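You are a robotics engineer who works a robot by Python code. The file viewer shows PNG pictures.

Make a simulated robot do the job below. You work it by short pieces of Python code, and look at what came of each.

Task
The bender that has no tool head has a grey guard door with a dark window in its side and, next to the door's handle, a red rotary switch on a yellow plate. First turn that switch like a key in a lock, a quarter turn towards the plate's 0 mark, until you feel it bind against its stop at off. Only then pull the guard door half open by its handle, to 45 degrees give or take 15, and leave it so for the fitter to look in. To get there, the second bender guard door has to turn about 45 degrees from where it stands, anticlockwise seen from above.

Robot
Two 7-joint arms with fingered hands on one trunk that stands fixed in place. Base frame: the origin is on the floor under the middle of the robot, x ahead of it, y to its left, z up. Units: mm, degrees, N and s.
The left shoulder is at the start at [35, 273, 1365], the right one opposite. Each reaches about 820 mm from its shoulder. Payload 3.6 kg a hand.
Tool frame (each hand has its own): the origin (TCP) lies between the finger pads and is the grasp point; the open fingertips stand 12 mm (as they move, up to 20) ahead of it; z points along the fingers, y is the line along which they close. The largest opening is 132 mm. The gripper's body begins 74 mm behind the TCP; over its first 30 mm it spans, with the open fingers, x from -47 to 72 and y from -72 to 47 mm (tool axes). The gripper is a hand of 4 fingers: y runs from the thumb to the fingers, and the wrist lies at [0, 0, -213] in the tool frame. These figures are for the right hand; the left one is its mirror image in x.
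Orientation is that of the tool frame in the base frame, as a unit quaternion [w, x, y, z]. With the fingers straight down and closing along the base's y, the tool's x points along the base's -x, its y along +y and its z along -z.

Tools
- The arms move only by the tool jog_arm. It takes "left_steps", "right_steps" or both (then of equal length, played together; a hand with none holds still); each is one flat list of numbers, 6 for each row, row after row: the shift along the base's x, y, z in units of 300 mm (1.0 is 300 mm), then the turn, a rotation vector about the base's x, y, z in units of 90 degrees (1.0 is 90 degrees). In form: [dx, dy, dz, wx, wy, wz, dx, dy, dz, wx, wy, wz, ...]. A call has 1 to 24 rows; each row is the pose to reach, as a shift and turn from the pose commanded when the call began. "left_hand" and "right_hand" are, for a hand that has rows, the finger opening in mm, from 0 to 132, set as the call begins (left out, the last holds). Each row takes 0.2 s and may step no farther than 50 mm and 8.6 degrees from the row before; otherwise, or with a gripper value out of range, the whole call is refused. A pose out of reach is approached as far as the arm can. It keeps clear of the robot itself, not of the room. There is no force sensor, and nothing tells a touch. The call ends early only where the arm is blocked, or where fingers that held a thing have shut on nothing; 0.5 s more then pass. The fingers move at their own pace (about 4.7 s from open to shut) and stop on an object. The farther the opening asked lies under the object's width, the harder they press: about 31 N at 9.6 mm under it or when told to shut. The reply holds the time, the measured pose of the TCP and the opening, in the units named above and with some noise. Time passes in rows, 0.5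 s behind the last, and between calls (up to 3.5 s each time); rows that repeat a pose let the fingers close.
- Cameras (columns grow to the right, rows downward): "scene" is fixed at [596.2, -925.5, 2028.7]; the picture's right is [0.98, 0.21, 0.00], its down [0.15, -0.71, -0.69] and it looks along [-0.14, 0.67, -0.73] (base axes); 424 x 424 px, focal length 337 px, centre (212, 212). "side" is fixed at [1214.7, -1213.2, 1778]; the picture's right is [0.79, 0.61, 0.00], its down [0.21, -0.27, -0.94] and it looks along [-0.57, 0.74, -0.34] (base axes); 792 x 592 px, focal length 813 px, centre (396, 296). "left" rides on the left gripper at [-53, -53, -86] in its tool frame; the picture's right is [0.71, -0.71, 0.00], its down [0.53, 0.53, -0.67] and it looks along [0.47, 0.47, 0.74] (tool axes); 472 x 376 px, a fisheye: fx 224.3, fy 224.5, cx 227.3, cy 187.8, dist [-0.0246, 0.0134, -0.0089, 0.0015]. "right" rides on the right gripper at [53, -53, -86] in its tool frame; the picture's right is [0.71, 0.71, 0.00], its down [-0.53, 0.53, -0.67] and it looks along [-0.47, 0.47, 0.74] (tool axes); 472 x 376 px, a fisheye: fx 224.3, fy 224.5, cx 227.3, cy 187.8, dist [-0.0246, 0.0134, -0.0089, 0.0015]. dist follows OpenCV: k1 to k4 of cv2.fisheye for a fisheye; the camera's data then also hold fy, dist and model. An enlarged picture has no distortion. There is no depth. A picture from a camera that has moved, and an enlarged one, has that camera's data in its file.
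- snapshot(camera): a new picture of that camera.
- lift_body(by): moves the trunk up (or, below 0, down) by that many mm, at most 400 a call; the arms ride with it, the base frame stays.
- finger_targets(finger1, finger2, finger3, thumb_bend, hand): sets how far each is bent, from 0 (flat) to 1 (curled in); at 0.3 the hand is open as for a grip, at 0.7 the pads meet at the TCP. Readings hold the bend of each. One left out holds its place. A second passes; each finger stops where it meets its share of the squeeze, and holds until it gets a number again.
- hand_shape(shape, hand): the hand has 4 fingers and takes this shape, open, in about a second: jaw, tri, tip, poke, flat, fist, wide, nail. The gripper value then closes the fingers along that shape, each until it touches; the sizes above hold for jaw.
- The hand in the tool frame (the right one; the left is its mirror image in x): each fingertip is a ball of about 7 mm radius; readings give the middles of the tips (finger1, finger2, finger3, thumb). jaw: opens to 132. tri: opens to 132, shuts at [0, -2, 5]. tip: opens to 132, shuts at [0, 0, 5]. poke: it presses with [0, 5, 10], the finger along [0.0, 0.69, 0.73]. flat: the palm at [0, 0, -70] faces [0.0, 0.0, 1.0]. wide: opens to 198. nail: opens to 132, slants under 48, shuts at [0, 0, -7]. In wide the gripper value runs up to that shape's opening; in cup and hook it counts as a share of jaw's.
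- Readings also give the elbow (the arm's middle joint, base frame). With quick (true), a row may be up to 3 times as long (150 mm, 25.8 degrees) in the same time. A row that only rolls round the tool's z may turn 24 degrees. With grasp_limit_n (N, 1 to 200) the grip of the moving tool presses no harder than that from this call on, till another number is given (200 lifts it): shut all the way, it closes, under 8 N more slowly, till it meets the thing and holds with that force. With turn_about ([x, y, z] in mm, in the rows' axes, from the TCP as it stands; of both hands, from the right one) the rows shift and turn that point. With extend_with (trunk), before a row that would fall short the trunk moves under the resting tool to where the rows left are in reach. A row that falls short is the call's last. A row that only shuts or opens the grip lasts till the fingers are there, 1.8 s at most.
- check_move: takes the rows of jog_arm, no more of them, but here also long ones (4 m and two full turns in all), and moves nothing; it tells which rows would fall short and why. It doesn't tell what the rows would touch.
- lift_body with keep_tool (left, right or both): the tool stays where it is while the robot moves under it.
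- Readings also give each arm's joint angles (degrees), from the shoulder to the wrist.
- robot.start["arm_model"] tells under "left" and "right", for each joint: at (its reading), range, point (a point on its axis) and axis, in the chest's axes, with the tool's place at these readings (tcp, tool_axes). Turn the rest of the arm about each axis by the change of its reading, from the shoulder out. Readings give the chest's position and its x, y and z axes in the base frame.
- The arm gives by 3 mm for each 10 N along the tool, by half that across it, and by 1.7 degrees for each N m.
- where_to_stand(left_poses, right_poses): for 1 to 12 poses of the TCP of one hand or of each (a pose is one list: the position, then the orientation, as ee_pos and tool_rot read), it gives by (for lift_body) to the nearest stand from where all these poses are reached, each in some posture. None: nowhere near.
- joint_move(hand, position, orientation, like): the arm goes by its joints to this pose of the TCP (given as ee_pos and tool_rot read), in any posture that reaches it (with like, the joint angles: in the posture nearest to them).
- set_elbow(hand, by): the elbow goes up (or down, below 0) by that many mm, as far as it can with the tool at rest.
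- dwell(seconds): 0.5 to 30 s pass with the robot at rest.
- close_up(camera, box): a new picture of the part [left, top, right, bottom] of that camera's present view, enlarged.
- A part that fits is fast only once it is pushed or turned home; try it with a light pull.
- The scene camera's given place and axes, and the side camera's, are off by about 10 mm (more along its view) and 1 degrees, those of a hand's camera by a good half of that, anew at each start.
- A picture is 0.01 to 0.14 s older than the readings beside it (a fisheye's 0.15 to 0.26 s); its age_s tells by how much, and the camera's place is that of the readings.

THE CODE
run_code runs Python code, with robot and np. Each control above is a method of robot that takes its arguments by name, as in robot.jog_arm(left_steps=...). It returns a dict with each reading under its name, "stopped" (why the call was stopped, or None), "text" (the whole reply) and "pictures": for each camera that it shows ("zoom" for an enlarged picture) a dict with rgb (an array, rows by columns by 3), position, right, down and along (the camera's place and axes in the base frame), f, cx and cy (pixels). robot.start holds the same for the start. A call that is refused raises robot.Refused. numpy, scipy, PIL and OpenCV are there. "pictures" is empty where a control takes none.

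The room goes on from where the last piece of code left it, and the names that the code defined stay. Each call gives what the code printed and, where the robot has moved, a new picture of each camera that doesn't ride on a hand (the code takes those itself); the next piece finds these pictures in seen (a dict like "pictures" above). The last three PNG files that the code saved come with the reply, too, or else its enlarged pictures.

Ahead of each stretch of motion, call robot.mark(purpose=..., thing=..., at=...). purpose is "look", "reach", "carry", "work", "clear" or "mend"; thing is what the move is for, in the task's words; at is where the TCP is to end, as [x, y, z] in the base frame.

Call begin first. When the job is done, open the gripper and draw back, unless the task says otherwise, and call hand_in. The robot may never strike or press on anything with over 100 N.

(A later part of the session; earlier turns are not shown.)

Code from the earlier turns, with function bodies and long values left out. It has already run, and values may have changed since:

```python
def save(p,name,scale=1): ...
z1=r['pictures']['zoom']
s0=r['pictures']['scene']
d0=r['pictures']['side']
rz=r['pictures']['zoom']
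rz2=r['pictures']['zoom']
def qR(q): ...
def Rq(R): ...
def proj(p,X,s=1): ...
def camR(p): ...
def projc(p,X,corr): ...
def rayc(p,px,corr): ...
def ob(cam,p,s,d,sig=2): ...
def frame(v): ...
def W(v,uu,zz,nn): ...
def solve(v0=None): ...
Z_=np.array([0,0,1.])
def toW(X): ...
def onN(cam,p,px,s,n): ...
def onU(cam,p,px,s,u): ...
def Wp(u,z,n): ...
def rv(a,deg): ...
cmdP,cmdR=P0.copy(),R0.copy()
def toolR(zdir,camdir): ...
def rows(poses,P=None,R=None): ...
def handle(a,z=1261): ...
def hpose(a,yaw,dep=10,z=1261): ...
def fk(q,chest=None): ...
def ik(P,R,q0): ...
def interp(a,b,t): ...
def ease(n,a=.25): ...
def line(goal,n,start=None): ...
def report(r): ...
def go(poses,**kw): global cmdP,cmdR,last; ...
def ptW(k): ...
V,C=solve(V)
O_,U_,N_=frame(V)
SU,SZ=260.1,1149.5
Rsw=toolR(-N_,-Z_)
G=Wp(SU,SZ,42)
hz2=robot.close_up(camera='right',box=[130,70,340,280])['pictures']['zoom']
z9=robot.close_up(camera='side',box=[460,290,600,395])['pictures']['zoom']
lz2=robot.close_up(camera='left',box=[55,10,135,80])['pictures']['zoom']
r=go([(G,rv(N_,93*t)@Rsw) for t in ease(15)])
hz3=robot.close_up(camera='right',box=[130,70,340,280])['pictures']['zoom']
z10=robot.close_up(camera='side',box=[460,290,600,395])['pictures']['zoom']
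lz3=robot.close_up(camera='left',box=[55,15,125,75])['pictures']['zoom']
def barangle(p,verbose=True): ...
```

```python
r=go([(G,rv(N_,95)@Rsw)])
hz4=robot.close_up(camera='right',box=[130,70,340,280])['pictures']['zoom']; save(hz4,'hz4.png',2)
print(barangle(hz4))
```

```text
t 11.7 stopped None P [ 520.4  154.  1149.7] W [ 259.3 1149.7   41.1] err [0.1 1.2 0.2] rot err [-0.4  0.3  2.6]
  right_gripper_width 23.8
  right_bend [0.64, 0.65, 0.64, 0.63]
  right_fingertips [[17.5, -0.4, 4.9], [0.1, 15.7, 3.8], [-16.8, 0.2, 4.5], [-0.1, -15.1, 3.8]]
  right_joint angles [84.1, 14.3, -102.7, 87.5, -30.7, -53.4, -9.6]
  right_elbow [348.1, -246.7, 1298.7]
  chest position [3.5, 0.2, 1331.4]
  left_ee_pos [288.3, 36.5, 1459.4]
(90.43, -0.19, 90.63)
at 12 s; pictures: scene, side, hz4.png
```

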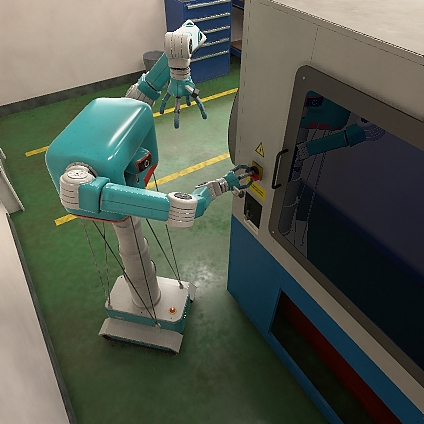

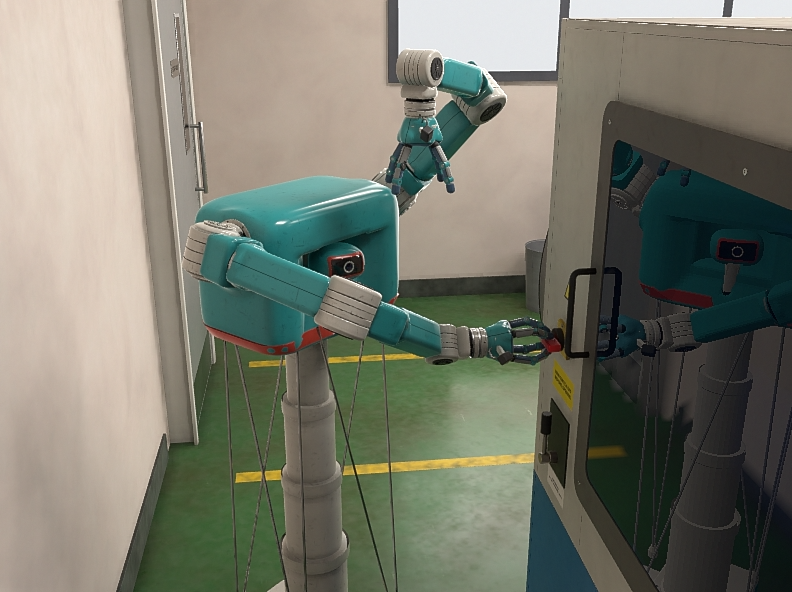

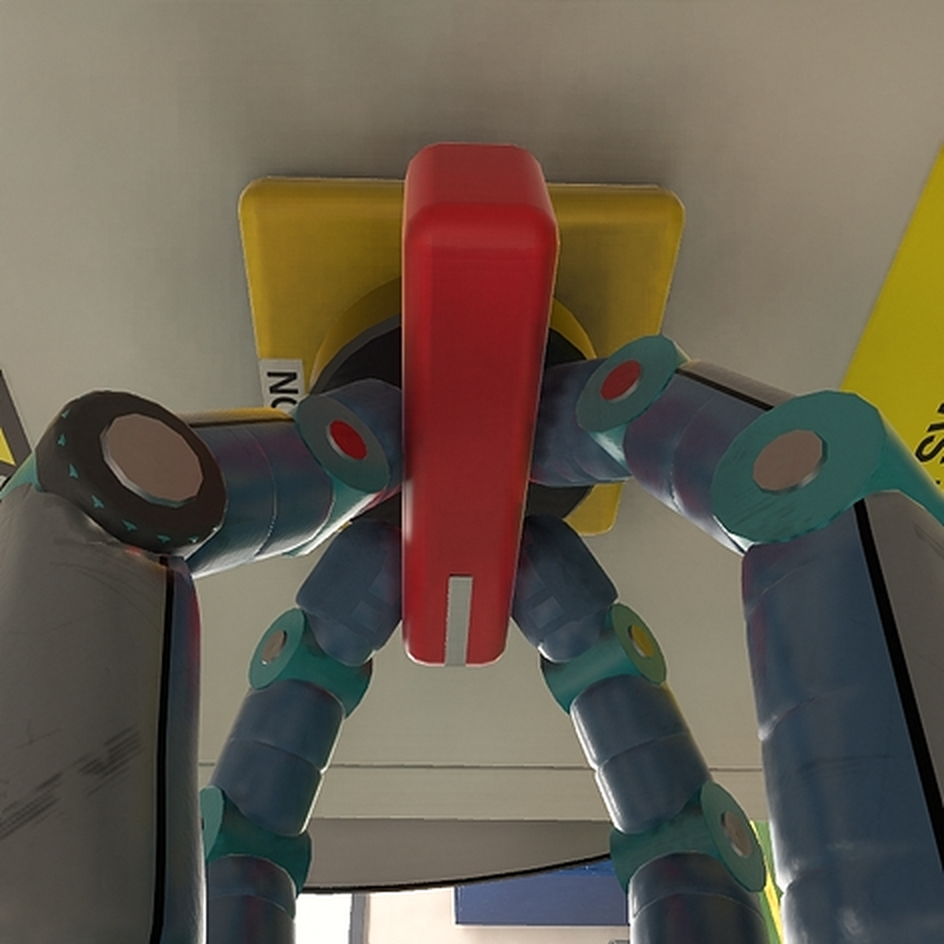

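```python
print('handle front view',[onN('right',rz2,px,2,47) for px in [(289,540),(299,650),(311,780)]])
print('handle side',[onU('side',z10,px,1.5,405.4) for px in [(943,50),(914,500),(1092,545)]])
print('handle scene',[onU('scene',z1,px,2.5,405.4) for px in [(608,260),(562,530)]])
print('hinge',[onN('right',rz,px,2,n) for px in [(338,155),(378,124)] for n in (5,8,12)])
print('door edges',[onN('right',rz,px,2,8) for px in [(200,274),(20,432)]],[onN('right',rz2,px,2,8) for px in [(298,250),(345,680)]])
rz3=robot.close_up(camera='side',box=[600,400,792,592])['pictures']['zoom']
def bez(ctrl,ts):
    from math import comb
    ctrl=np.array(ctrl); m=len(ctrl)-1; s=np.linspace(0,1,400)
    B=sum(comb(m,i)*((1-s)**(m-i)*s**i)[:,None]*ctrl[i] for i in range(m+1))
    L=np.r_[0,np.cumsum(np.linalg.norm(np.diff(B,axis=0),axis=1))]; L/=L[-1]
    return [np.array([np.interp(t,L,B[:,j]) for j in range(3)]) for t in ts]
HU,HN=1302.,8.
HP,HR=hpose(0,-8,3,1260)
ts=ease(13)
pp=bez([G,G+N_*100,HP-HR[:,2]*100,HP],ts)
toH=[(p,interp((G,cmdR),(HP,HR),min(1,t*1.2))[1]) for p,t in zip(pp,ts)]
for p,_ in toH: print(toW(p).round())
print(robot.check_move(right_steps=rows(toH+[hpose(a,-8+a*18/45,3,1260) for a in range(5,46,5)]+[hpose(45,10,-70,1260)]))['text'])
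save(z10,'z10.png',1)
```

```text
handle front view [array([ 405.1, 1208.9,   47. ]), array([ 404.7, 1259.9,   47. ]), array([ 404.3, 1311. ,   47. ])]
handle side [array([ 405.4, 1295.4,   48.4]), array([ 405.4, 1192.8,   47.4]), array([ 405.4, 1180. ,    6.9])]
handle scene [array([ 405.4, 1327. ,   47.8]), array([ 405.4, 1198.3,   47.2])]
hinge [array([1314.5, 1046.4,    5. ]), array([1309.6, 1048.7,    8. ]), array([1302.9, 1051.7,   12. ]), array([1308.8,  979.2,    5. ]), array([1303.9,  981.9,    8. ]), array([1297.3,  985.5,   12. ])]
door edges [array([1305.2, 1236.5,    8. ]), array([1298.4, 1389.6,    8. ])] [array([379.3, 989.2,   8. ]), array([ 380.2, 1258.4,    8. ])]
[ 260. 1150.   46.]
[ 261. 1151.   58.]
[ 267. 1155.   78.]
[ 280. 1166.   98.]
[ 298. 1181.  111.]
[ 319. 1197.  117.]
[ 340. 1214.  117.]
[ 360. 1230.  111.]
[ 379. 1244.   98.]
[ 394. 1255.   79.]
[ 402. 1259.   60.]
[ 405. 1260.   48.]
[ 406. 1260.   44.]
every row is in reach
right fingertips at the last pose, as now bent (base frame): [[357.0, -659.0, 1250.0], [337.0, -646.0, 1250.0], [336.0, -646.0, 1274.0], [355.0, -659.0, 1272.0]]
at 12 s; pictures: scene, side, z10.png
```

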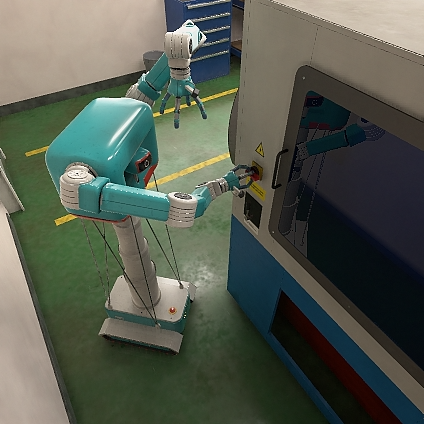

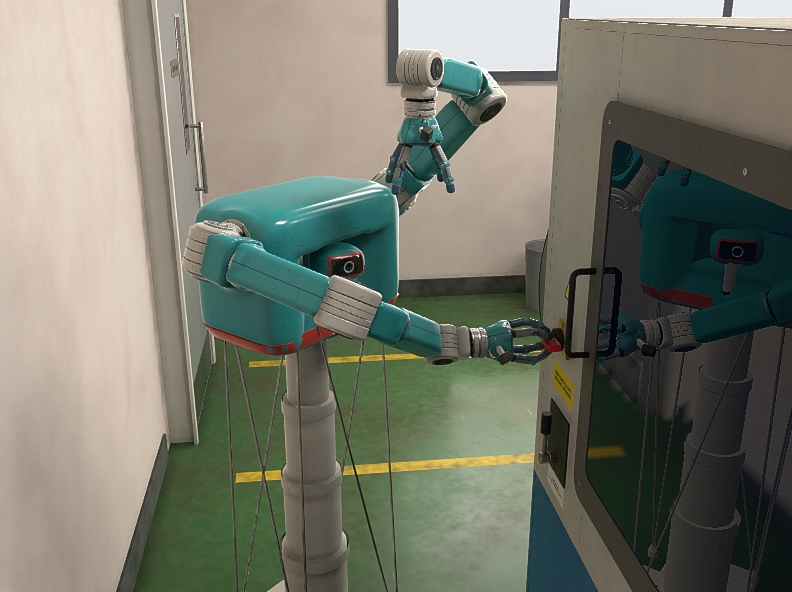

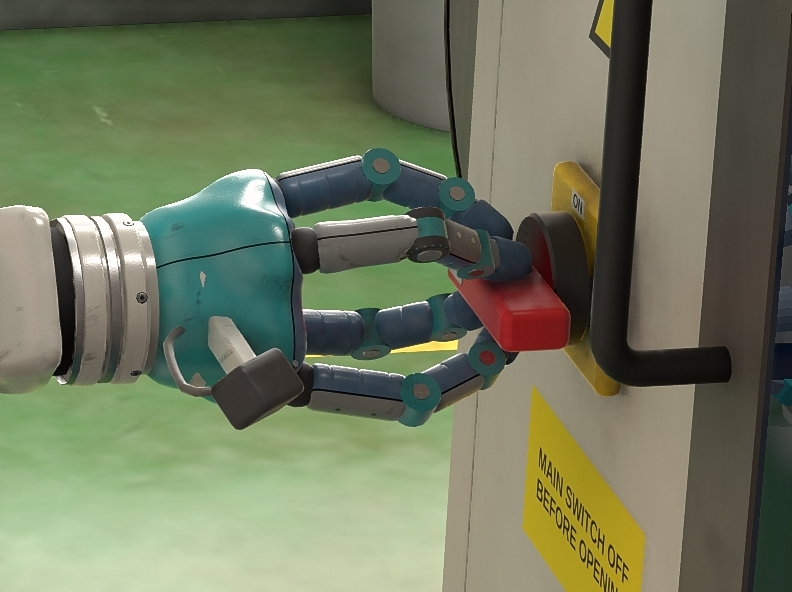

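```python
robot.mark(purpose='clear',thing='red rotary switch',at=[float(x) for x in G.round()])
r=go([(G,cmdR)],right_hand=58)
if not r['stopped'] and r['right_gripper_width']>40:
    robot.mark(purpose='reach',thing='guard door handle',at=[float(x) for x in HP.round()])
    r=go(toH)
h5=robot.snapshot(camera='right')['pictures']['right']; save(h5,'h5.png',2)
z11=robot.close_up(camera='side',box=[480,255,640,375])['pictures']['zoom']; save(z11,'z11.png',1.5)
lz4=robot.close_up(camera='left',box=[55,15,125,75])['pictures']['zoom']; save(lz4,'lz4.png',2)
```

```text
t 12.9 stopped None P [ 521.3  152.6 1151.4] W [ 261.  1151.4   41.4] err [ 1.  -0.2  1.9] rot err [-0.  -0.  -0.1]
  right_gripper_width 59.1
  right_bend [0.52, 0.52, 0.52, 0.52]
  right_fingertips [[36.4, 0.3, 4.9], [0.6, 35.9, 4.6], [-36.4, -0.8, 5.0], [0.1, -36.2, 5.4]]
  right_joint angles [84.7, 14.2, -103.5, 87.5, -31.0, -53.9, -11.1]
  right_elbow [346.7, -245.4, 1303.4]
  chest position [0.4, 0.6, 1332.3]
  left_ee_pos [288.3, 35.8, 1460.2]
t 16.0 stopped None P [ 620.7   50.1 1262.5] W [ 403.7 1262.5   43.7] err [-1.2  1.6  2.5] rot err [-0.2 -0.3  0. ]
  right_gripper_width 58.6
  right_bend [0.52, 0.52, 0.52, 0.52]
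  right_fingertips [[35.9, 0.1, 4.5], [0.6, 35.9, 4.6], [-36.4, -0.8, 5.0], [0.1, -36.2, 5.4]]
  right_joint angles [93.1, 32.3, -98.9, 90.7, -22.0, -43.1, -7.2]
  right_elbow [347.1, -323.4, 1379.9]
  chest position [0.6, 0.8, 1332.0]
  left_ee_pos [288.5, 36.0, 1460.0]
at 16 s; pictures: scene, side, h5.png, z11.png, lz4.png
```

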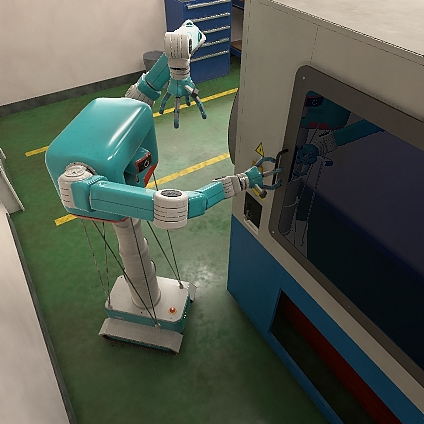

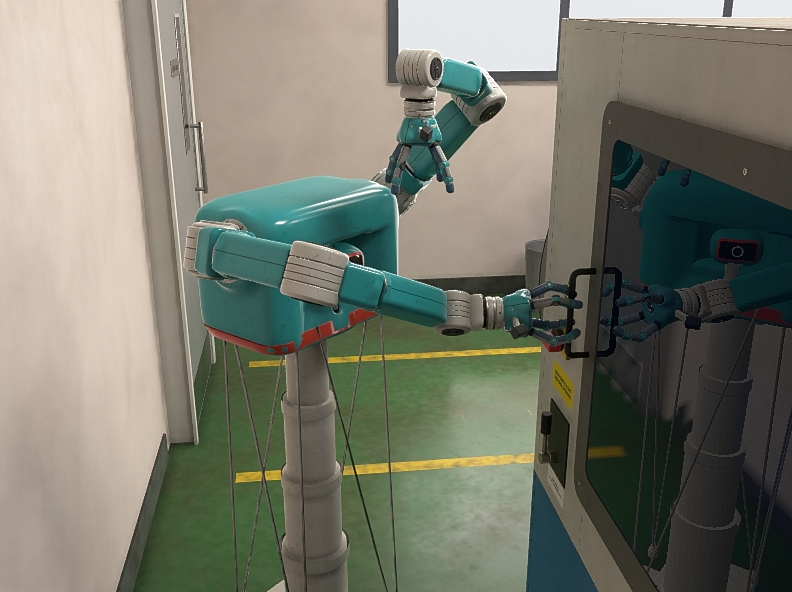

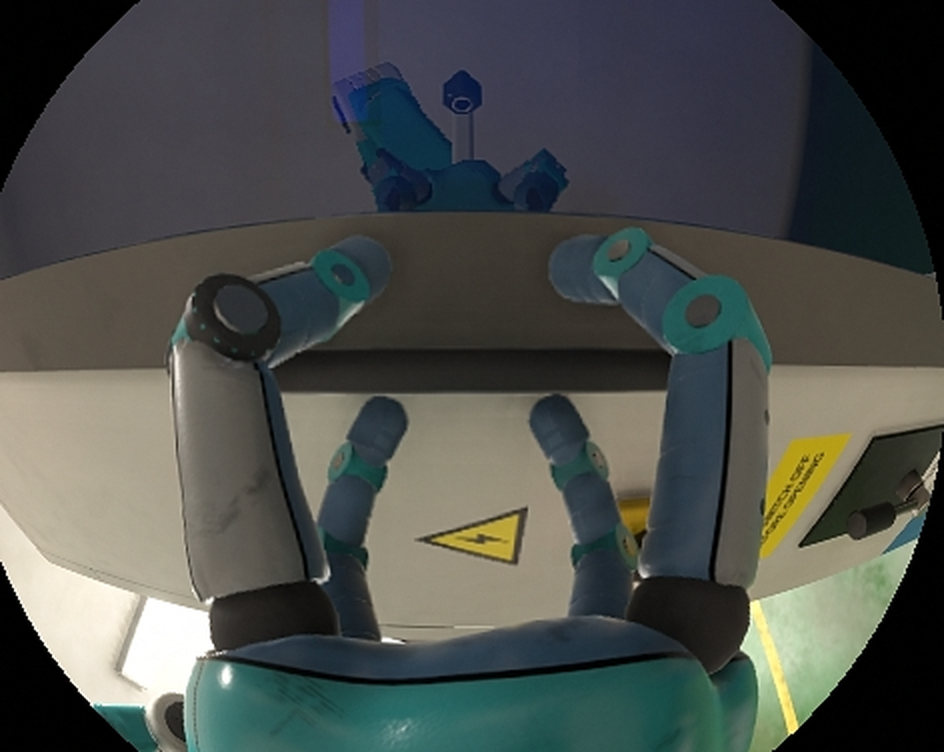

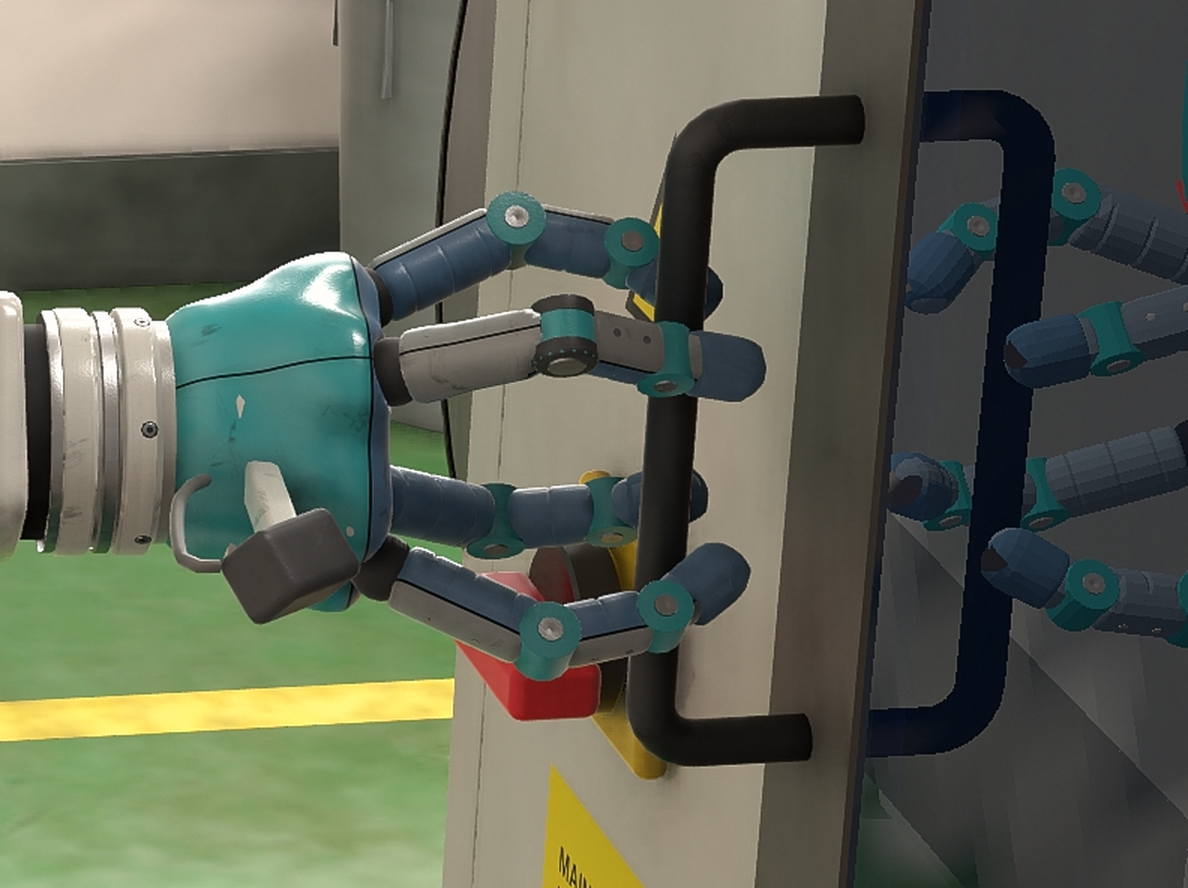

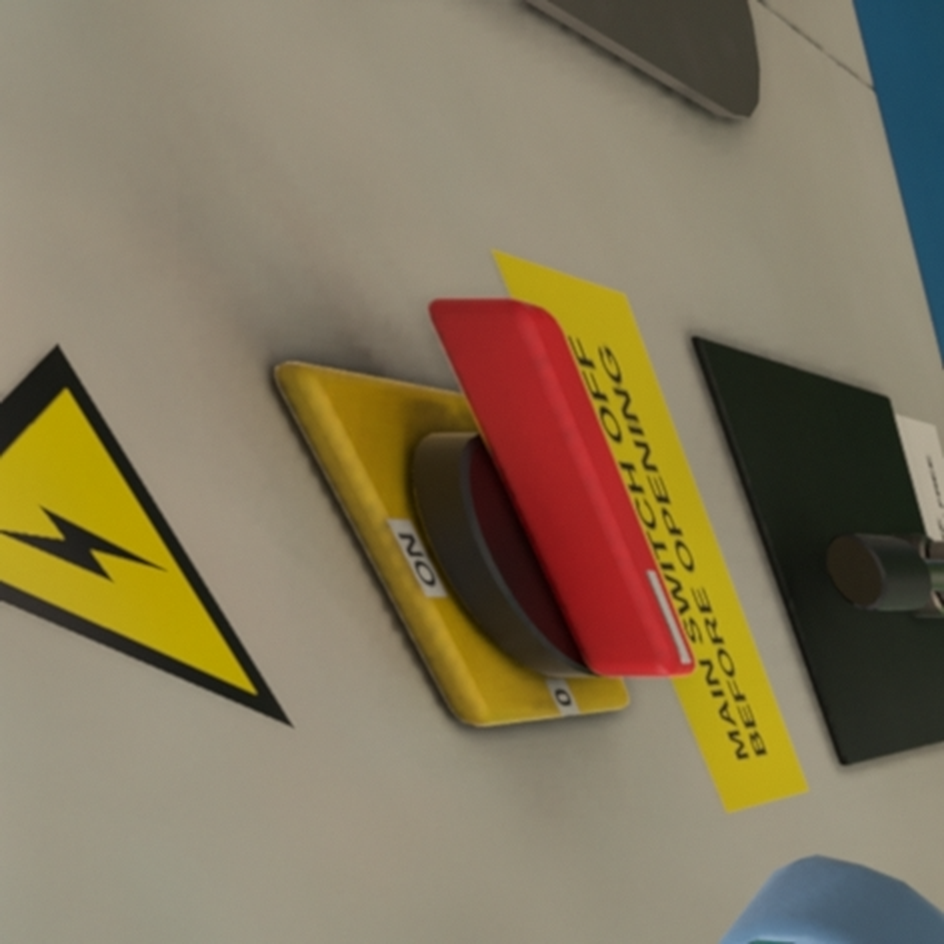

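```python
r=go([(HP,HR)],right_hand=0)
hz6=robot.close_up(camera='right',box=[130,70,340,280])['pictures']['zoom']; save(hz6,'hz6.png',1.5)
def dpose(a,dep=3): return hpose(a,-8+a*18/45,dep,1260)
if not r['stopped'] and r['right_gripper_width']>3:
    robot.mark(purpose='work',thing='guard door',at=[float(x) for x in dpose(45)[0].round()])
    r=go([dpose(a) for a in (.15,.4,.7,1.0)])
hz7=robot.close_up(camera='right',box=[130,70,340,280])['pictures']['zoom']; save(hz7,'hz7.png',1.5)
z12=robot.close_up(camera='side',box=[480,255,640,375])['pictures']['zoom']; save(z12,'z12.png',1.5)
```

```text
t 18.9 stopped None P [ 624.1   47.  1261. ] W [ 408.3 1261.    43.5] err [ 2.2 -1.5  1. ] rot err [ 0.1 -0.3  0.1]
  right_gripper_width 10.2
  right_bend [0.72, 0.71, 0.72, 0.67]
  right_fingertips [[5.9, 0.0, 2.6], [-1.0, 4.9, 4.0], [-5.5, -0.3, 2.2], [0.6, -5.7, 0.9]]
  right_joint angles [93.1, 32.3, -98.8, 90.1, -22.0, -42.8, -7.0]
  right_elbow [347.1, -323.4, 1379.9]
  chest position [2.0, -0.2, 1331.2]
  left_ee_pos [289.6, 36.8, 1459.8]
t 20.2 stopped None P [ 612.4   37.  1260.3] W [ 407.1 1260.3   58.8] err [1.  0.2 0.3] rot err [ 0.  -0.1 -0.1]
  right_gripper_width 3.8
  right_bend [0.71, 0.7, 0.71, 0.67]
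  right_fingertips [[5.5, -0.1, 4.5], [-0.1, 5.7, 6.2], [-5.3, -0.1, 4.7], [0.2, -8.8, 2.9]]
  right_joint angles [92.8, 35.0, -99.0, 94.6, -22.4, -44.5, -7.7]
  right_elbow [345.5, -340.5, 1380.2]
  chest position [1.8, 0.2, 1331.2]
  left_ee_pos [289.5, 37.2, 1459.9]
at 20 s; pictures: scene, side, hz6.png, hz7.png, z12.png
```

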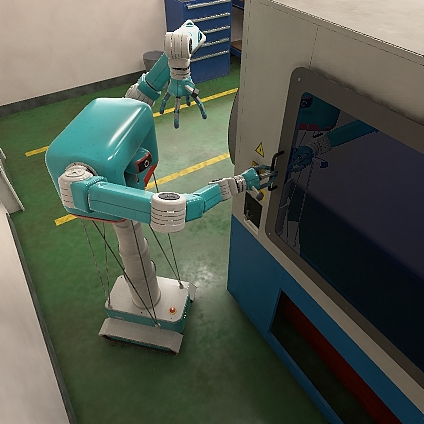

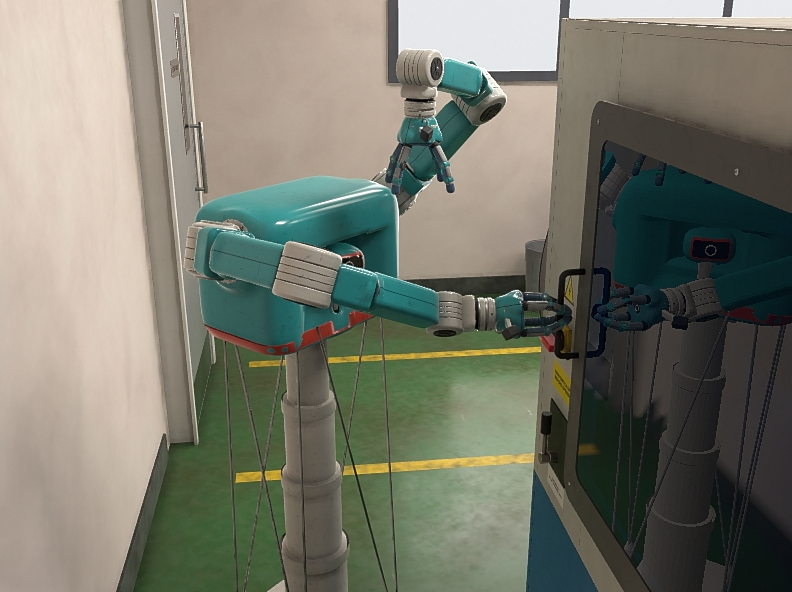

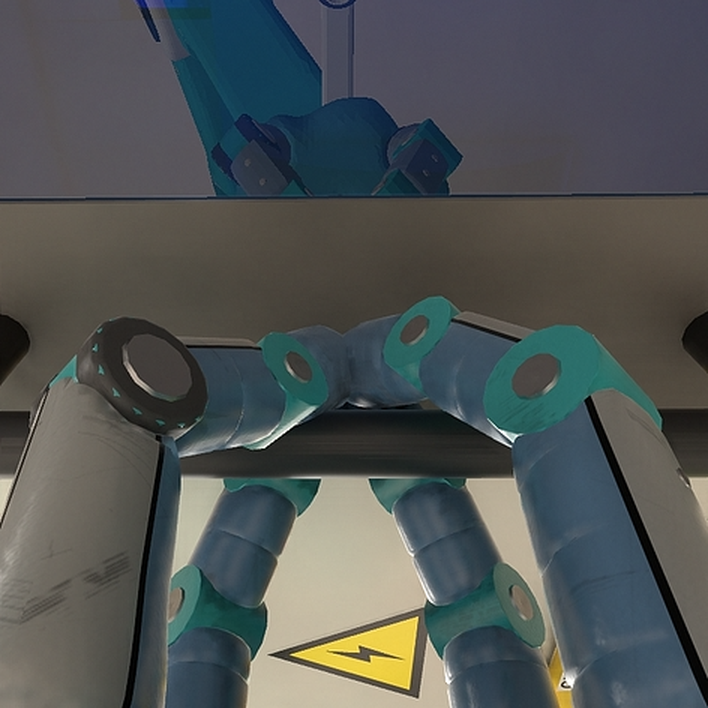

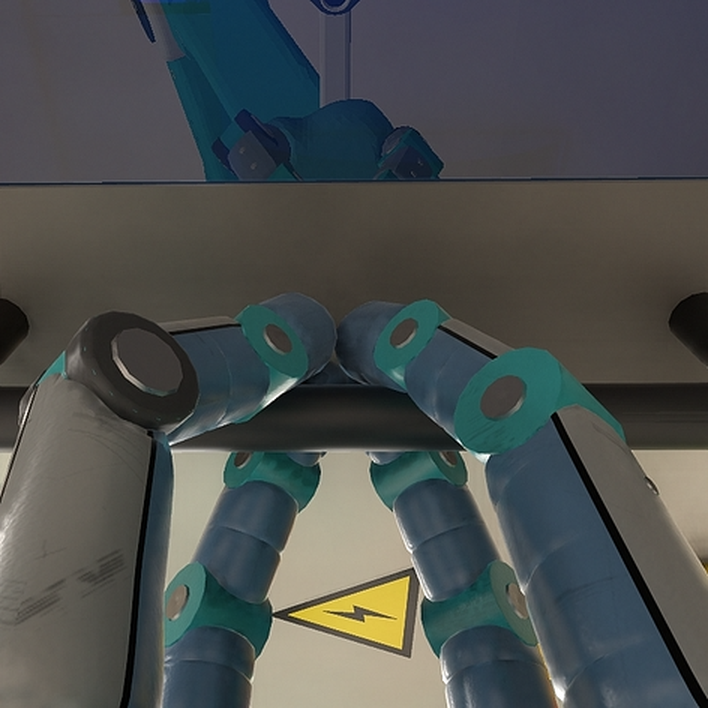

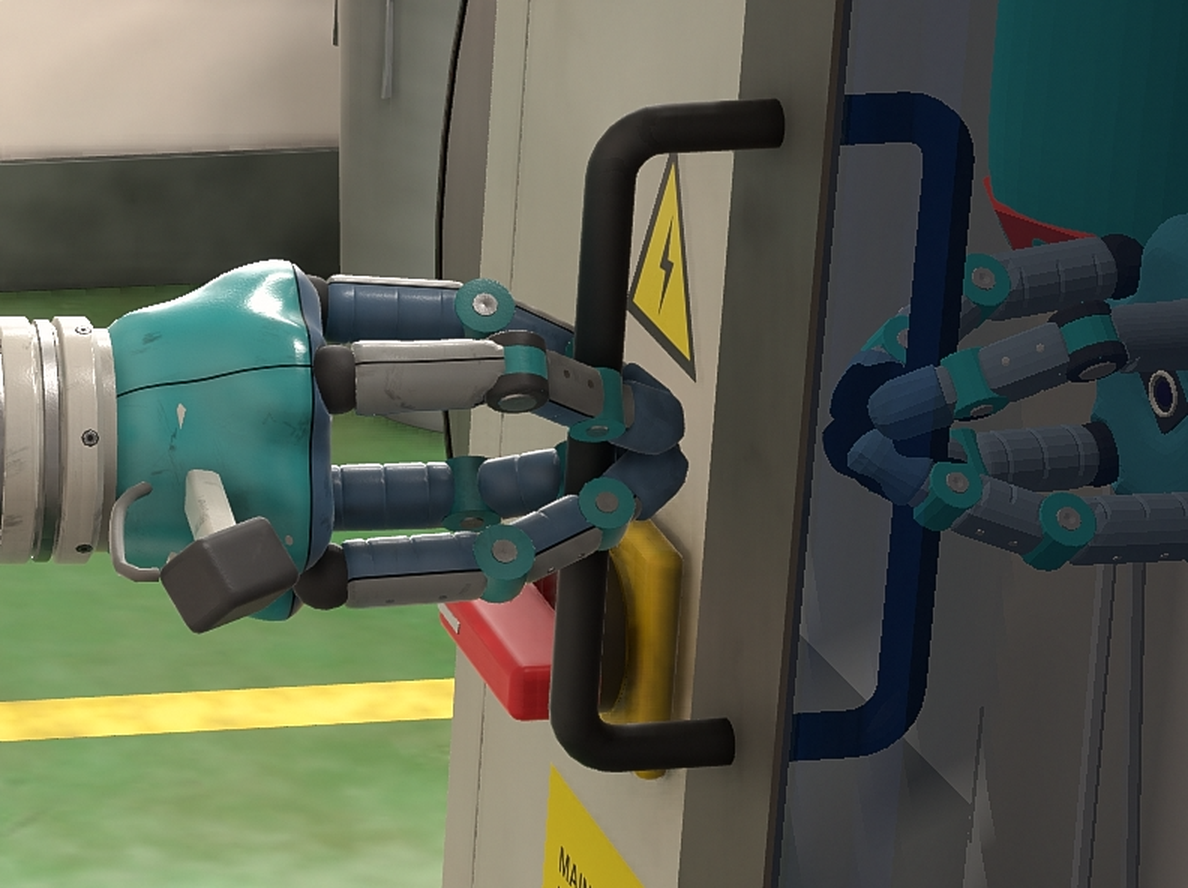

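```python
def onZ(cam,p,px,s,z):
    o,d=rayc(p,np.array(px)/s,C[cam]); t=(z-o[2])/d[2]; return toW(o+t*d).round()
print('wall foot',[onZ('side',d0,px,1,0) for px in [(168,470),(135,590)]],[onZ('scene',s0,px,2.5,0) for px in [(190,1055),(32,560)]])
B0=cmdP-cmdR[:,2]*9; RB=cmdR.copy(); H=Wp(1301,1260,8)
a0=np.degrees(np.arctan2(toW(B0)[2]-8,1301-toW(B0)[0])-np.arctan2(47.5-8,1301-405.3)); print(toW(B0),a0)
def arc(t):
    R=rv(Z_,17*t)@RB; return H+rv(Z_,(45-a0)*t)@(B0+U_*min(1,5*t)-H)+R[:,2]*9,R
pull=[arc(t) for t in ease(24,.3)]
print(max(np.linalg.norm(np.diff([p for p,_ in pull],axis=0),axis=1)),pull[-1][0])
print(robot.check_move(right_steps=rows(pull))['text'])
q=np.array(last['right_joint angles'])
for i,ps in enumerate(pull):
    q,e=ik(*ps,q)
    if i%3==2: print(q.round(),round(e,1),toW(fk(q)[2][3]).round(),toW(fk(q)[2][5]).round())
save(z12,'z12.png',.6)
```

```text
wall foot [array([-1259.,     0.,  1098.]), array([-532.,   -0., 1102.])] [array([ 323.,    0., 1112.]), array([-1337.,     0.,  1114.])]
[ 405.32367726 1260.           68.5909262 ] 1.3449781370961813
40.613243617315895 [ 390.14704686 -591.49327248 1260.        ]
every row is in reach
right fingertips at the last pose, as now bent (base frame): [[395.0, -589.0, 1258.0], [389.0, -584.0, 1257.0], [389.0, -585.0, 1265.0], [396.0, -592.0, 1267.0]]
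[ 92.  39. -99. 100. -24. -46.  -8.] 0.0 [ 497. 1383.  532.] [ 383. 1260.  296.]
[  89.   52. -100.  115.  -30.  -47.   -7.] 0.0 [ 524. 1389.  600.] [ 401. 1260.  373.]
[  82.   75. -101.  130.  -47.  -39.    0.] 0.0 [ 533. 1394.  727.] [ 440. 1260.  487.]
[  75.   98. -101.  132.  -91.  -31.   39.] 0.1 [ 487. 1413.  846.] [ 496. 1260.  601.]
[  70.  112. -104.  120. -132.  -46.   79.] 0.0 [ 438. 1431.  901.] [ 567. 1260.  706.]
[  66.  112. -105.   96. -144.  -70.   94.] 0.0 [ 438. 1429.  902.] [ 649. 1260.  799.]
[  62.  105. -106.   73. -144.  -87.  100.] 0.0 [ 462. 1410.  882.] [ 708. 1260.  854.]
[  60.  101. -107.   63. -142.  -94.  103.] 0.0 [ 474. 1398.  871.] [ 729. 1260.  871.]
at 20 s; pictures: scene, side, z12.png
```

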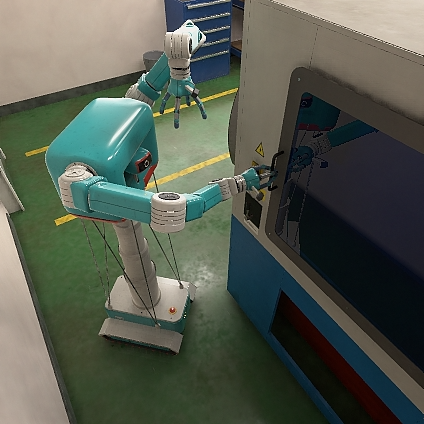

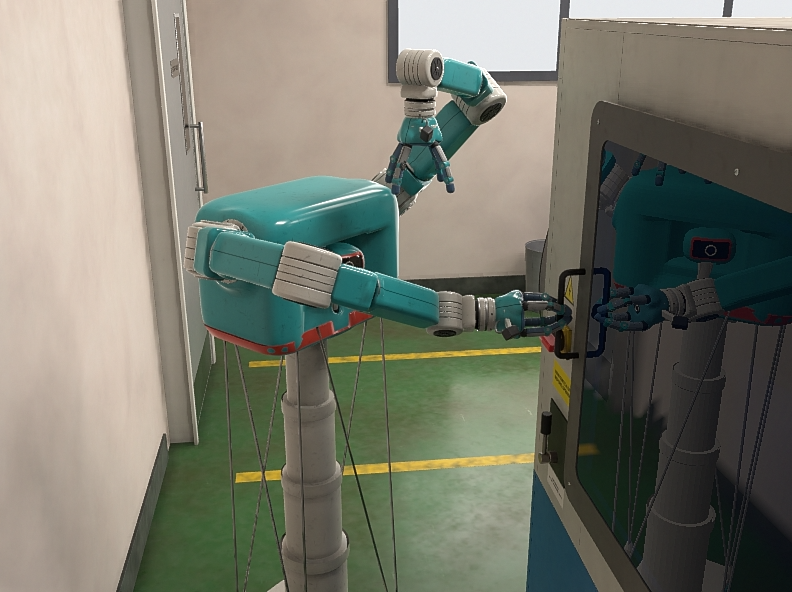

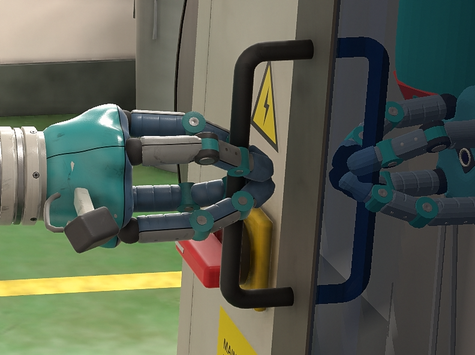

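```python
robot.mark(purpose='work',thing='guard door',at=[float(x) for x in pull[-1][0].round()])
r=go(pull); print(r['text'][:400])
h8=robot.snapshot(camera='right')['pictures']['right']; save(h8,'h8.png',2)
```

```text
t 25.3 stopped None P [ 390.4 -592.3 1262.8] W [ 694.8 1262.8  661. ] err [ 0.3 -0.8  2.8] rot err [-0.2 -0.   0.2]
  right_gripper_width 3.7
  right_bend [0.71, 0.7, 0.71, 0.67]
  right_fingertips [[4.0, -0.3, 5.1], [-0.1, 5.7, 6.2], [-4.0, -0.1, 4.7], [0.0, -5.7, 1.5]]
  right_joint angles [56.7, 101.9, -101.6, 63.2, -143.6, -93.4, 104.1]
  right_elbow [82.8, -586.4, 1397.5]
  chest position [2.0, 0.3, 1331.7]
  left_ee_pos [289.7, 37.3, 1459.8]
t: 25.3
left_ee_pos: [289.7, 37.3, 1459.8]
left_tool_rot: [-0.001, -0.001, 1.0, -0.002]
left_gripper_width: 131.8
left_shape: jaw
left_bend: [0.3, 0.3, 0.3, 0.3]
left_fingertips: [[-72.8, 0.1, 4.6], [-0.5, 73.2, 4.7], [73.2, 0.3, 4.6], [0.3, -73.0, 5.3]]
left_joint angles: [133.8, 42.1, -73.7, 90.7, -42.2, 101.1, -5.2]
left_elbow: [240.3, 311.3, 1597.7]
right_ee_pos: [390.4, -592.3, 1262.8]
right_
at 25 s; pictures: scene, side, h8.png
```

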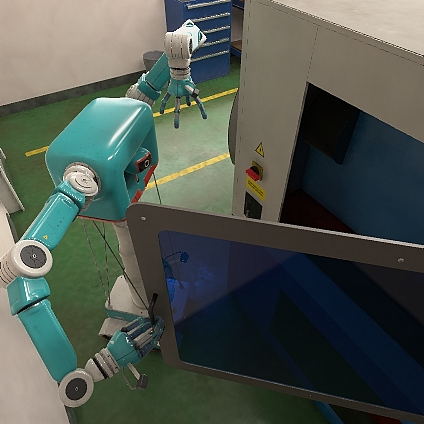

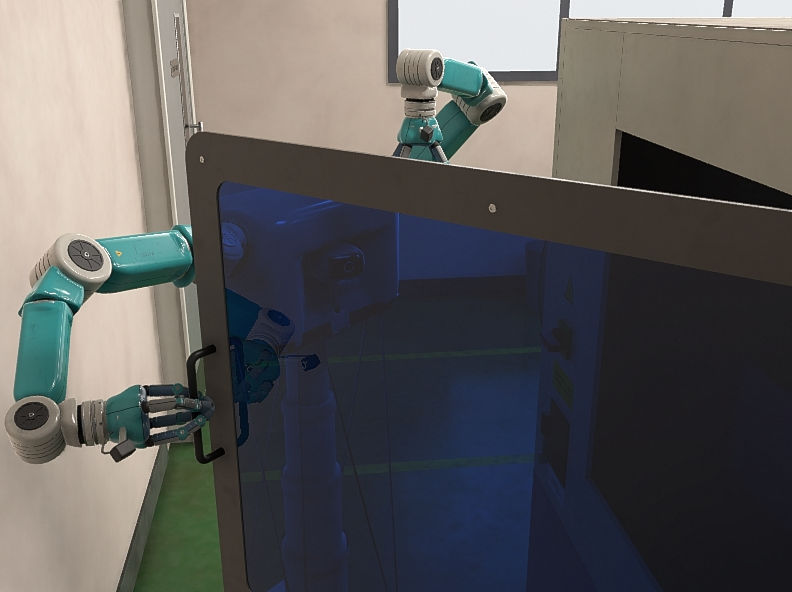

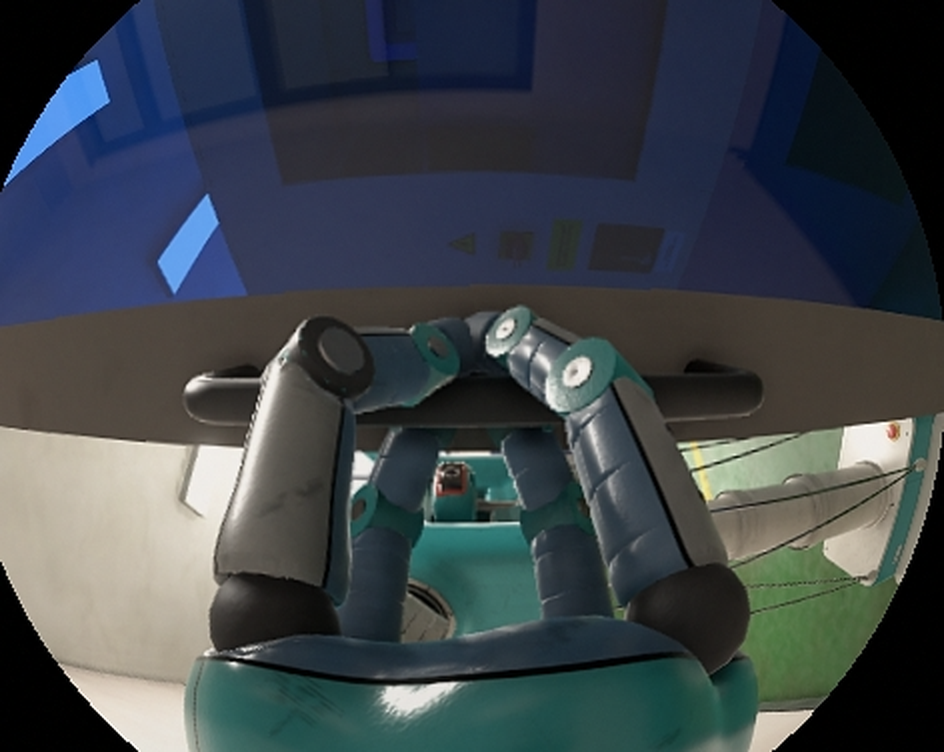

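```python
def tri(rays):
    A=sum(np.eye(3)-np.outer(d,d) for o,d in rays); b=sum((np.eye(3)-np.outer(d,d))@o for o,d in rays); return np.linalg.solve(A,b)
def two(a,b): return tri([rayc(s0,a,C['scene']),rayc(d0,b,C['side'])])
A=two((143.5,218),(202,159.5)); B=two((401,260),(493,208.5)); print(A,B,np.linalg.norm(A-B))
d=toW(A)-toW(B); print('door angle',np.degrees(np.arctan2(d[2],-d[0])))
z13=robot.close_up(camera='side',box=[90,335,270,475])['pictures']['zoom']; save(z13,'z13.png',1.5)
z14=robot.close_up(camera='scene',box=[105,280,195,370])['pictures']['zoom']; save(z14,'z14.png',2)
P=np.array(last['right_ee_pos']); R=qR(last['right_tool_rot'])
o,d=rayc(h8,np.array([470,401])/2,C['right']); cdir=(R[:,0]-R[:,1])/np.sqrt(2)
for lat in (-3,0,3):
    t=(lat-(o-P)@cdir)/(d@cdir); print(lat,((o+t*d-P)@R[:,2]).round(1))
out=(cmdP-cmdR[:,2]*75+np.array([-20,10,0]),rv(Z_,-6)@cmdR)
ts=ease(8); pp=bez([cmdP,cmdP-cmdR[:,2]*40,cmdP-cmdR[:,2]*60,out[0]],ts)
away=[(p,interp((cmdP,cmdR),out,max(0,(t-.3)/.7))[1]) for p,t in zip(pp,ts)]
print(robot.check_move(right_steps=rows(away))['text'])
q=np.array(last['right_joint angles'])
for ps in away:
    q,e=ik(*ps,q); print(ps[0].round(),q.round(),round(e,1),toW(fk(q)[2][3]).round(),toW(fk(q)[2][5]).round())
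```

```text
[ 392.55965872 -560.92253873 1600.20803515] [ 817.94615001 -560.30768091 1599.57594739] 425.3874052685156
door angle 45.052962858841646
-3 -6.9
0 -9.8
3 -12.7
every row is in reach
right fingertips at the last pose, as now bent (base frame): [[331.0, -640.0, 1259.0], [327.0, -635.0, 1257.0], [327.0, -636.0, 1264.0], [330.0, -644.0, 1266.0]]
[ 388. -594. 1260.] [  56.  101. -102.   62. -143.  -94.  103.] 0.0 [ 473. 1395.  873.] [ 729. 1260.  874.]
[ 382. -603. 1260.] [  55.  101. -102.   60. -142.  -96.  104.] 0.0 [ 474. 1393.  873.] [ 731. 1260.  885.]
[ 373. -614. 1260.] [  54.  100. -103.   57. -141.  -99.  104.] 0.0 [ 475. 1390.  873.] [ 732. 1260.  899.]
[ 364. -625. 1260.] [  52.  101. -103.   56. -140. -100.  103.] 0.0 [ 472. 1390.  876.] [ 728. 1260.  914.]
[ 353. -634. 1260.] [  50.  102. -104.   56. -138. -101.  103.] 0.0 [ 468. 1392.  881.] [ 721. 1260.  928.]
[ 340. -640. 1260.] [  49.  104. -104.   58. -137. -101.  102.] 0.0 [ 462. 1397.  887.] [ 711. 1260.  942.]
[ 330. -642. 1260.] [  48.  106. -105.   60. -136. -101.  100.] 0.0 [ 456. 1402.  892.] [ 701. 1260.  951.]
[ 327. -642. 1260.] [  47.  106. -105.   61. -136. -101.  100.] 0.0 [ 454. 1404.  894.] [ 698. 1260.  954.]
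at 25 s; pictures: scene, side, z13.png, z14.png
```

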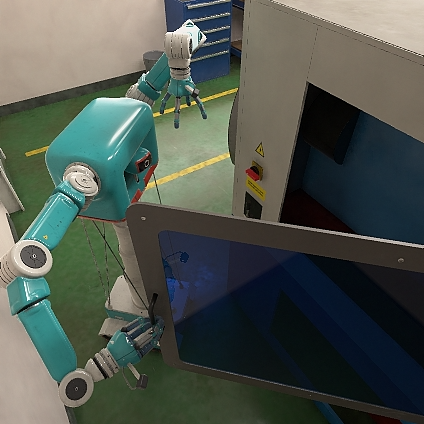

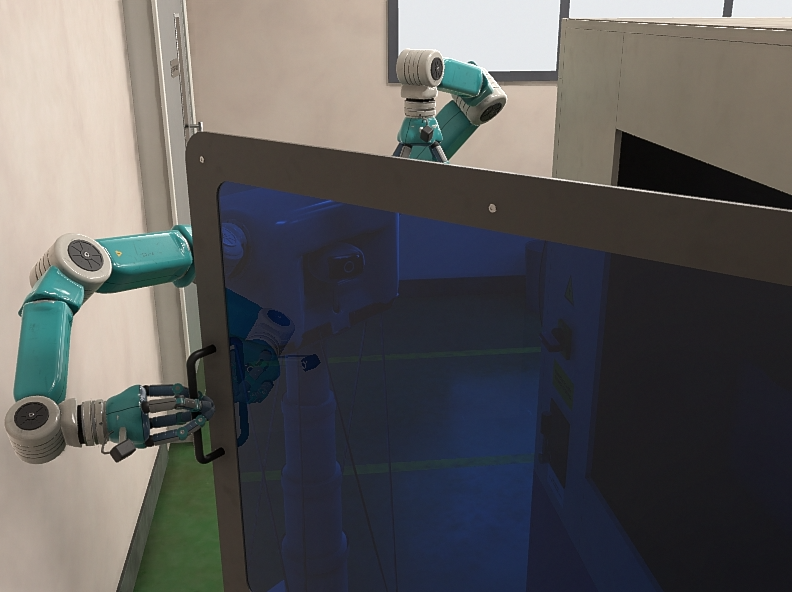

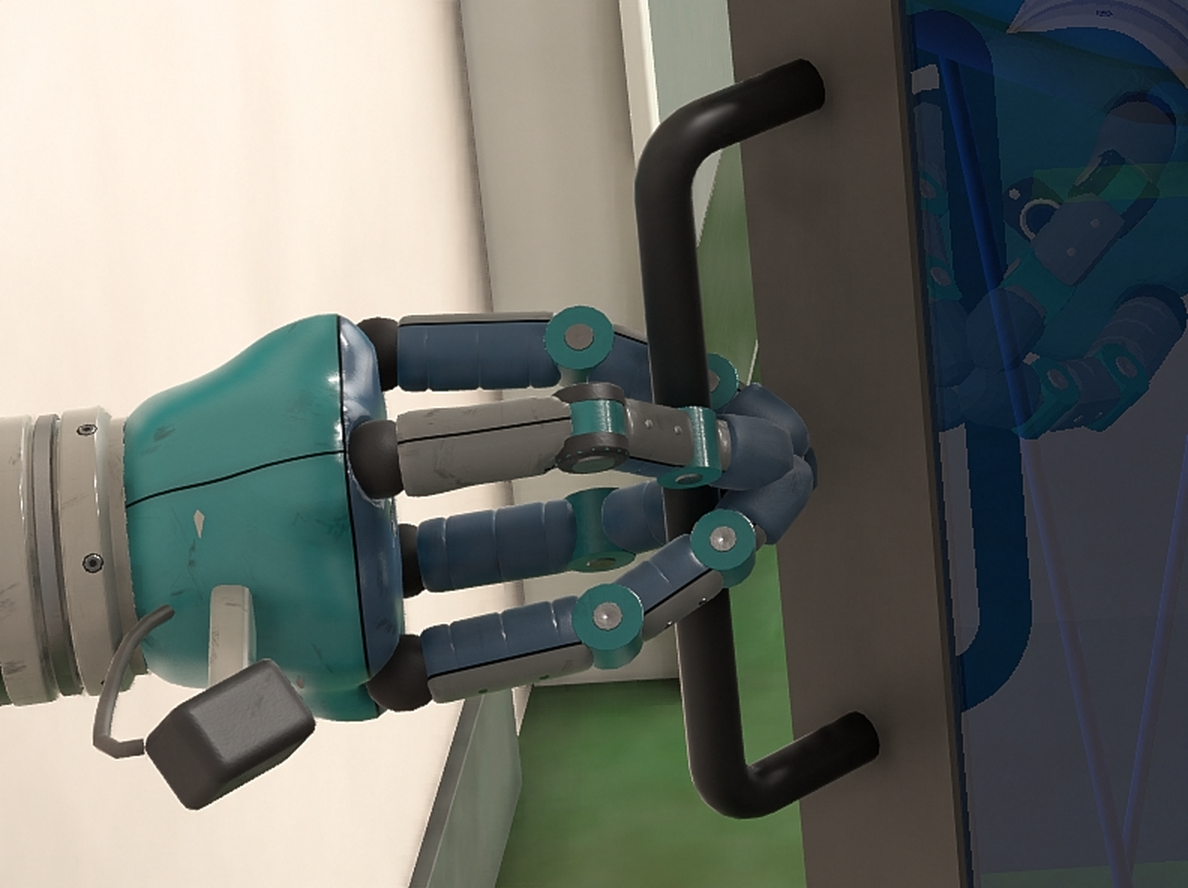

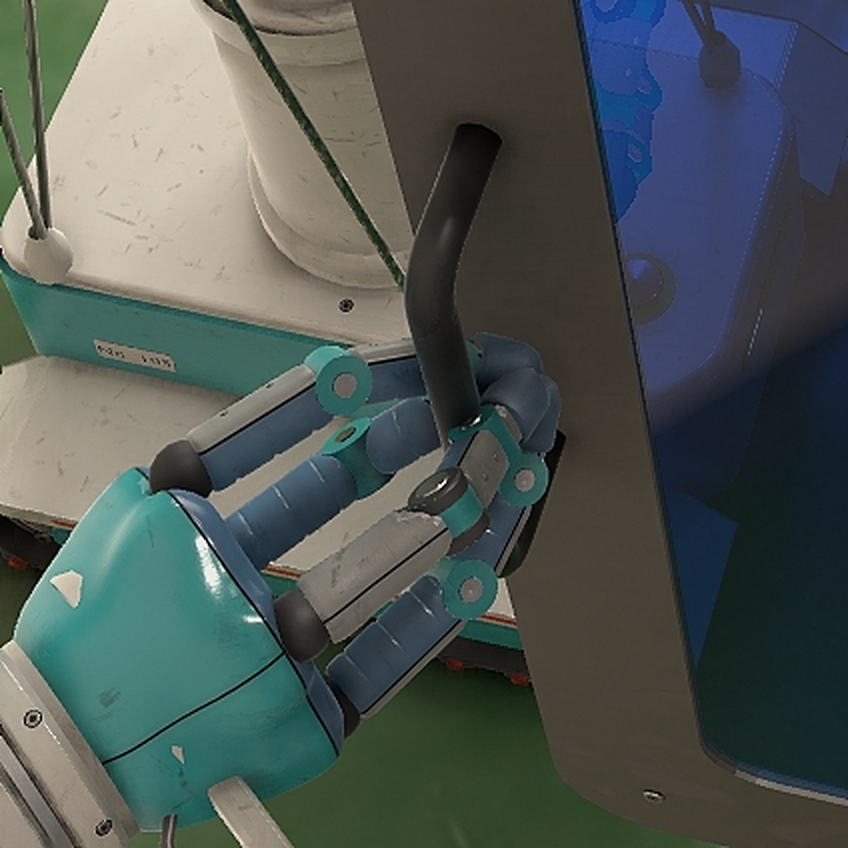

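```python
zt=cmdR[:,2].copy()
rel=[(cmdP-zt*d,cmdR) for d in (0,.5,1.5,3,4.5,6,7.5)]
P1=rel[-1][0]; out=(np.array([295.,-645,1260]),rv(Z_,-10)@cmdR)
ts=ease(9); pp=bez([P1,P1-zt*45,P1-zt*70,out[0]],ts)
away=[(p,interp((P1,cmdR),out,max(0,(t-.25)/.75))[1]) for p,t in zip(pp,ts)]
ck=robot.check_move(right_steps=rows(rel+away))['text']; print(ck, toW(out[0]-out[1][:,2]*213))
if ck.startswith('every row'):
    robot.mark(purpose='clear',thing='guard door handle',at=[float(x) for x in out[0]])
    r=go(rel,right_hand=52)
    if not r['stopped'] and r['right_gripper_width']>44: r=go(away)
h9=robot.snapshot(camera='right')['pictures']['right']; save(h9,'h9.png',2)
lz5=robot.close_up(camera='left',box=[55,15,125,75])['pictures']['zoom']; save(lz5,'lz5.png',2)
```

```text
every row is in reach
right fingertips at the last pose, as now bent (base frame): [[300.0, -643.0, 1259.0], [296.0, -637.0, 1257.0], [296.0, -639.0, 1264.0], [298.0, -647.0, 1266.0]] [ 662.3208451  1260.          978.65418404]
t 28.0 stopped None P [ 384.3 -597.4 1262.4] W [ 694.1 1262.4  668.9] err [-1.5  0.2  2.4] rot err [ 0.2 -0.1  0. ]
  right_gripper_width 51.8
  right_bend [0.55, 0.54, 0.54, 0.54]
  right_fingertips [[31.6, 0.9, 4.6], [-0.3, 32.9, 4.6], [-33.1, -0.1, 5.5], [0.1, -33.1, 4.6]]
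  right_joint angles [60.8, 101.4, -108.2, 61.8, -141.7, -95.4, 103.0]
  right_elbow [84.4, -583.9, 1397.8]
  chest position [2.3, 0.3, 1332.7]
  left_ee_pos [287.2, 37.2, 1459.7]
t 30.3 stopped None P [ 294.1 -646.5 1261. ] W [ 665.  1261.   767.4] err [-0.9 -1.5  1. ] rot err [-0.1 -0.   0.2]
  right_gripper_width 51.8
  right_bend [0.55, 0.54, 0.54, 0.54]
  right_fingertips [[31.6, 0.9, 4.6], [-0.3, 32.9, 4.6], [-33.1, -0.1, 5.5], [0.1, -33.1, 4.6]]
  right_joint angles [50.4, 112.0, -111.9, 67.7, -134.4, -99.9, 95.9]
  right_elbow [30.7, -582.3, 1425.8]
  chest position [2.4, 0.2, 1332.7]
  left_ee_pos [287.2, 37.0, 1459.7]
at 30 s; pictures: scene, side, h9.png, lz5.png
```

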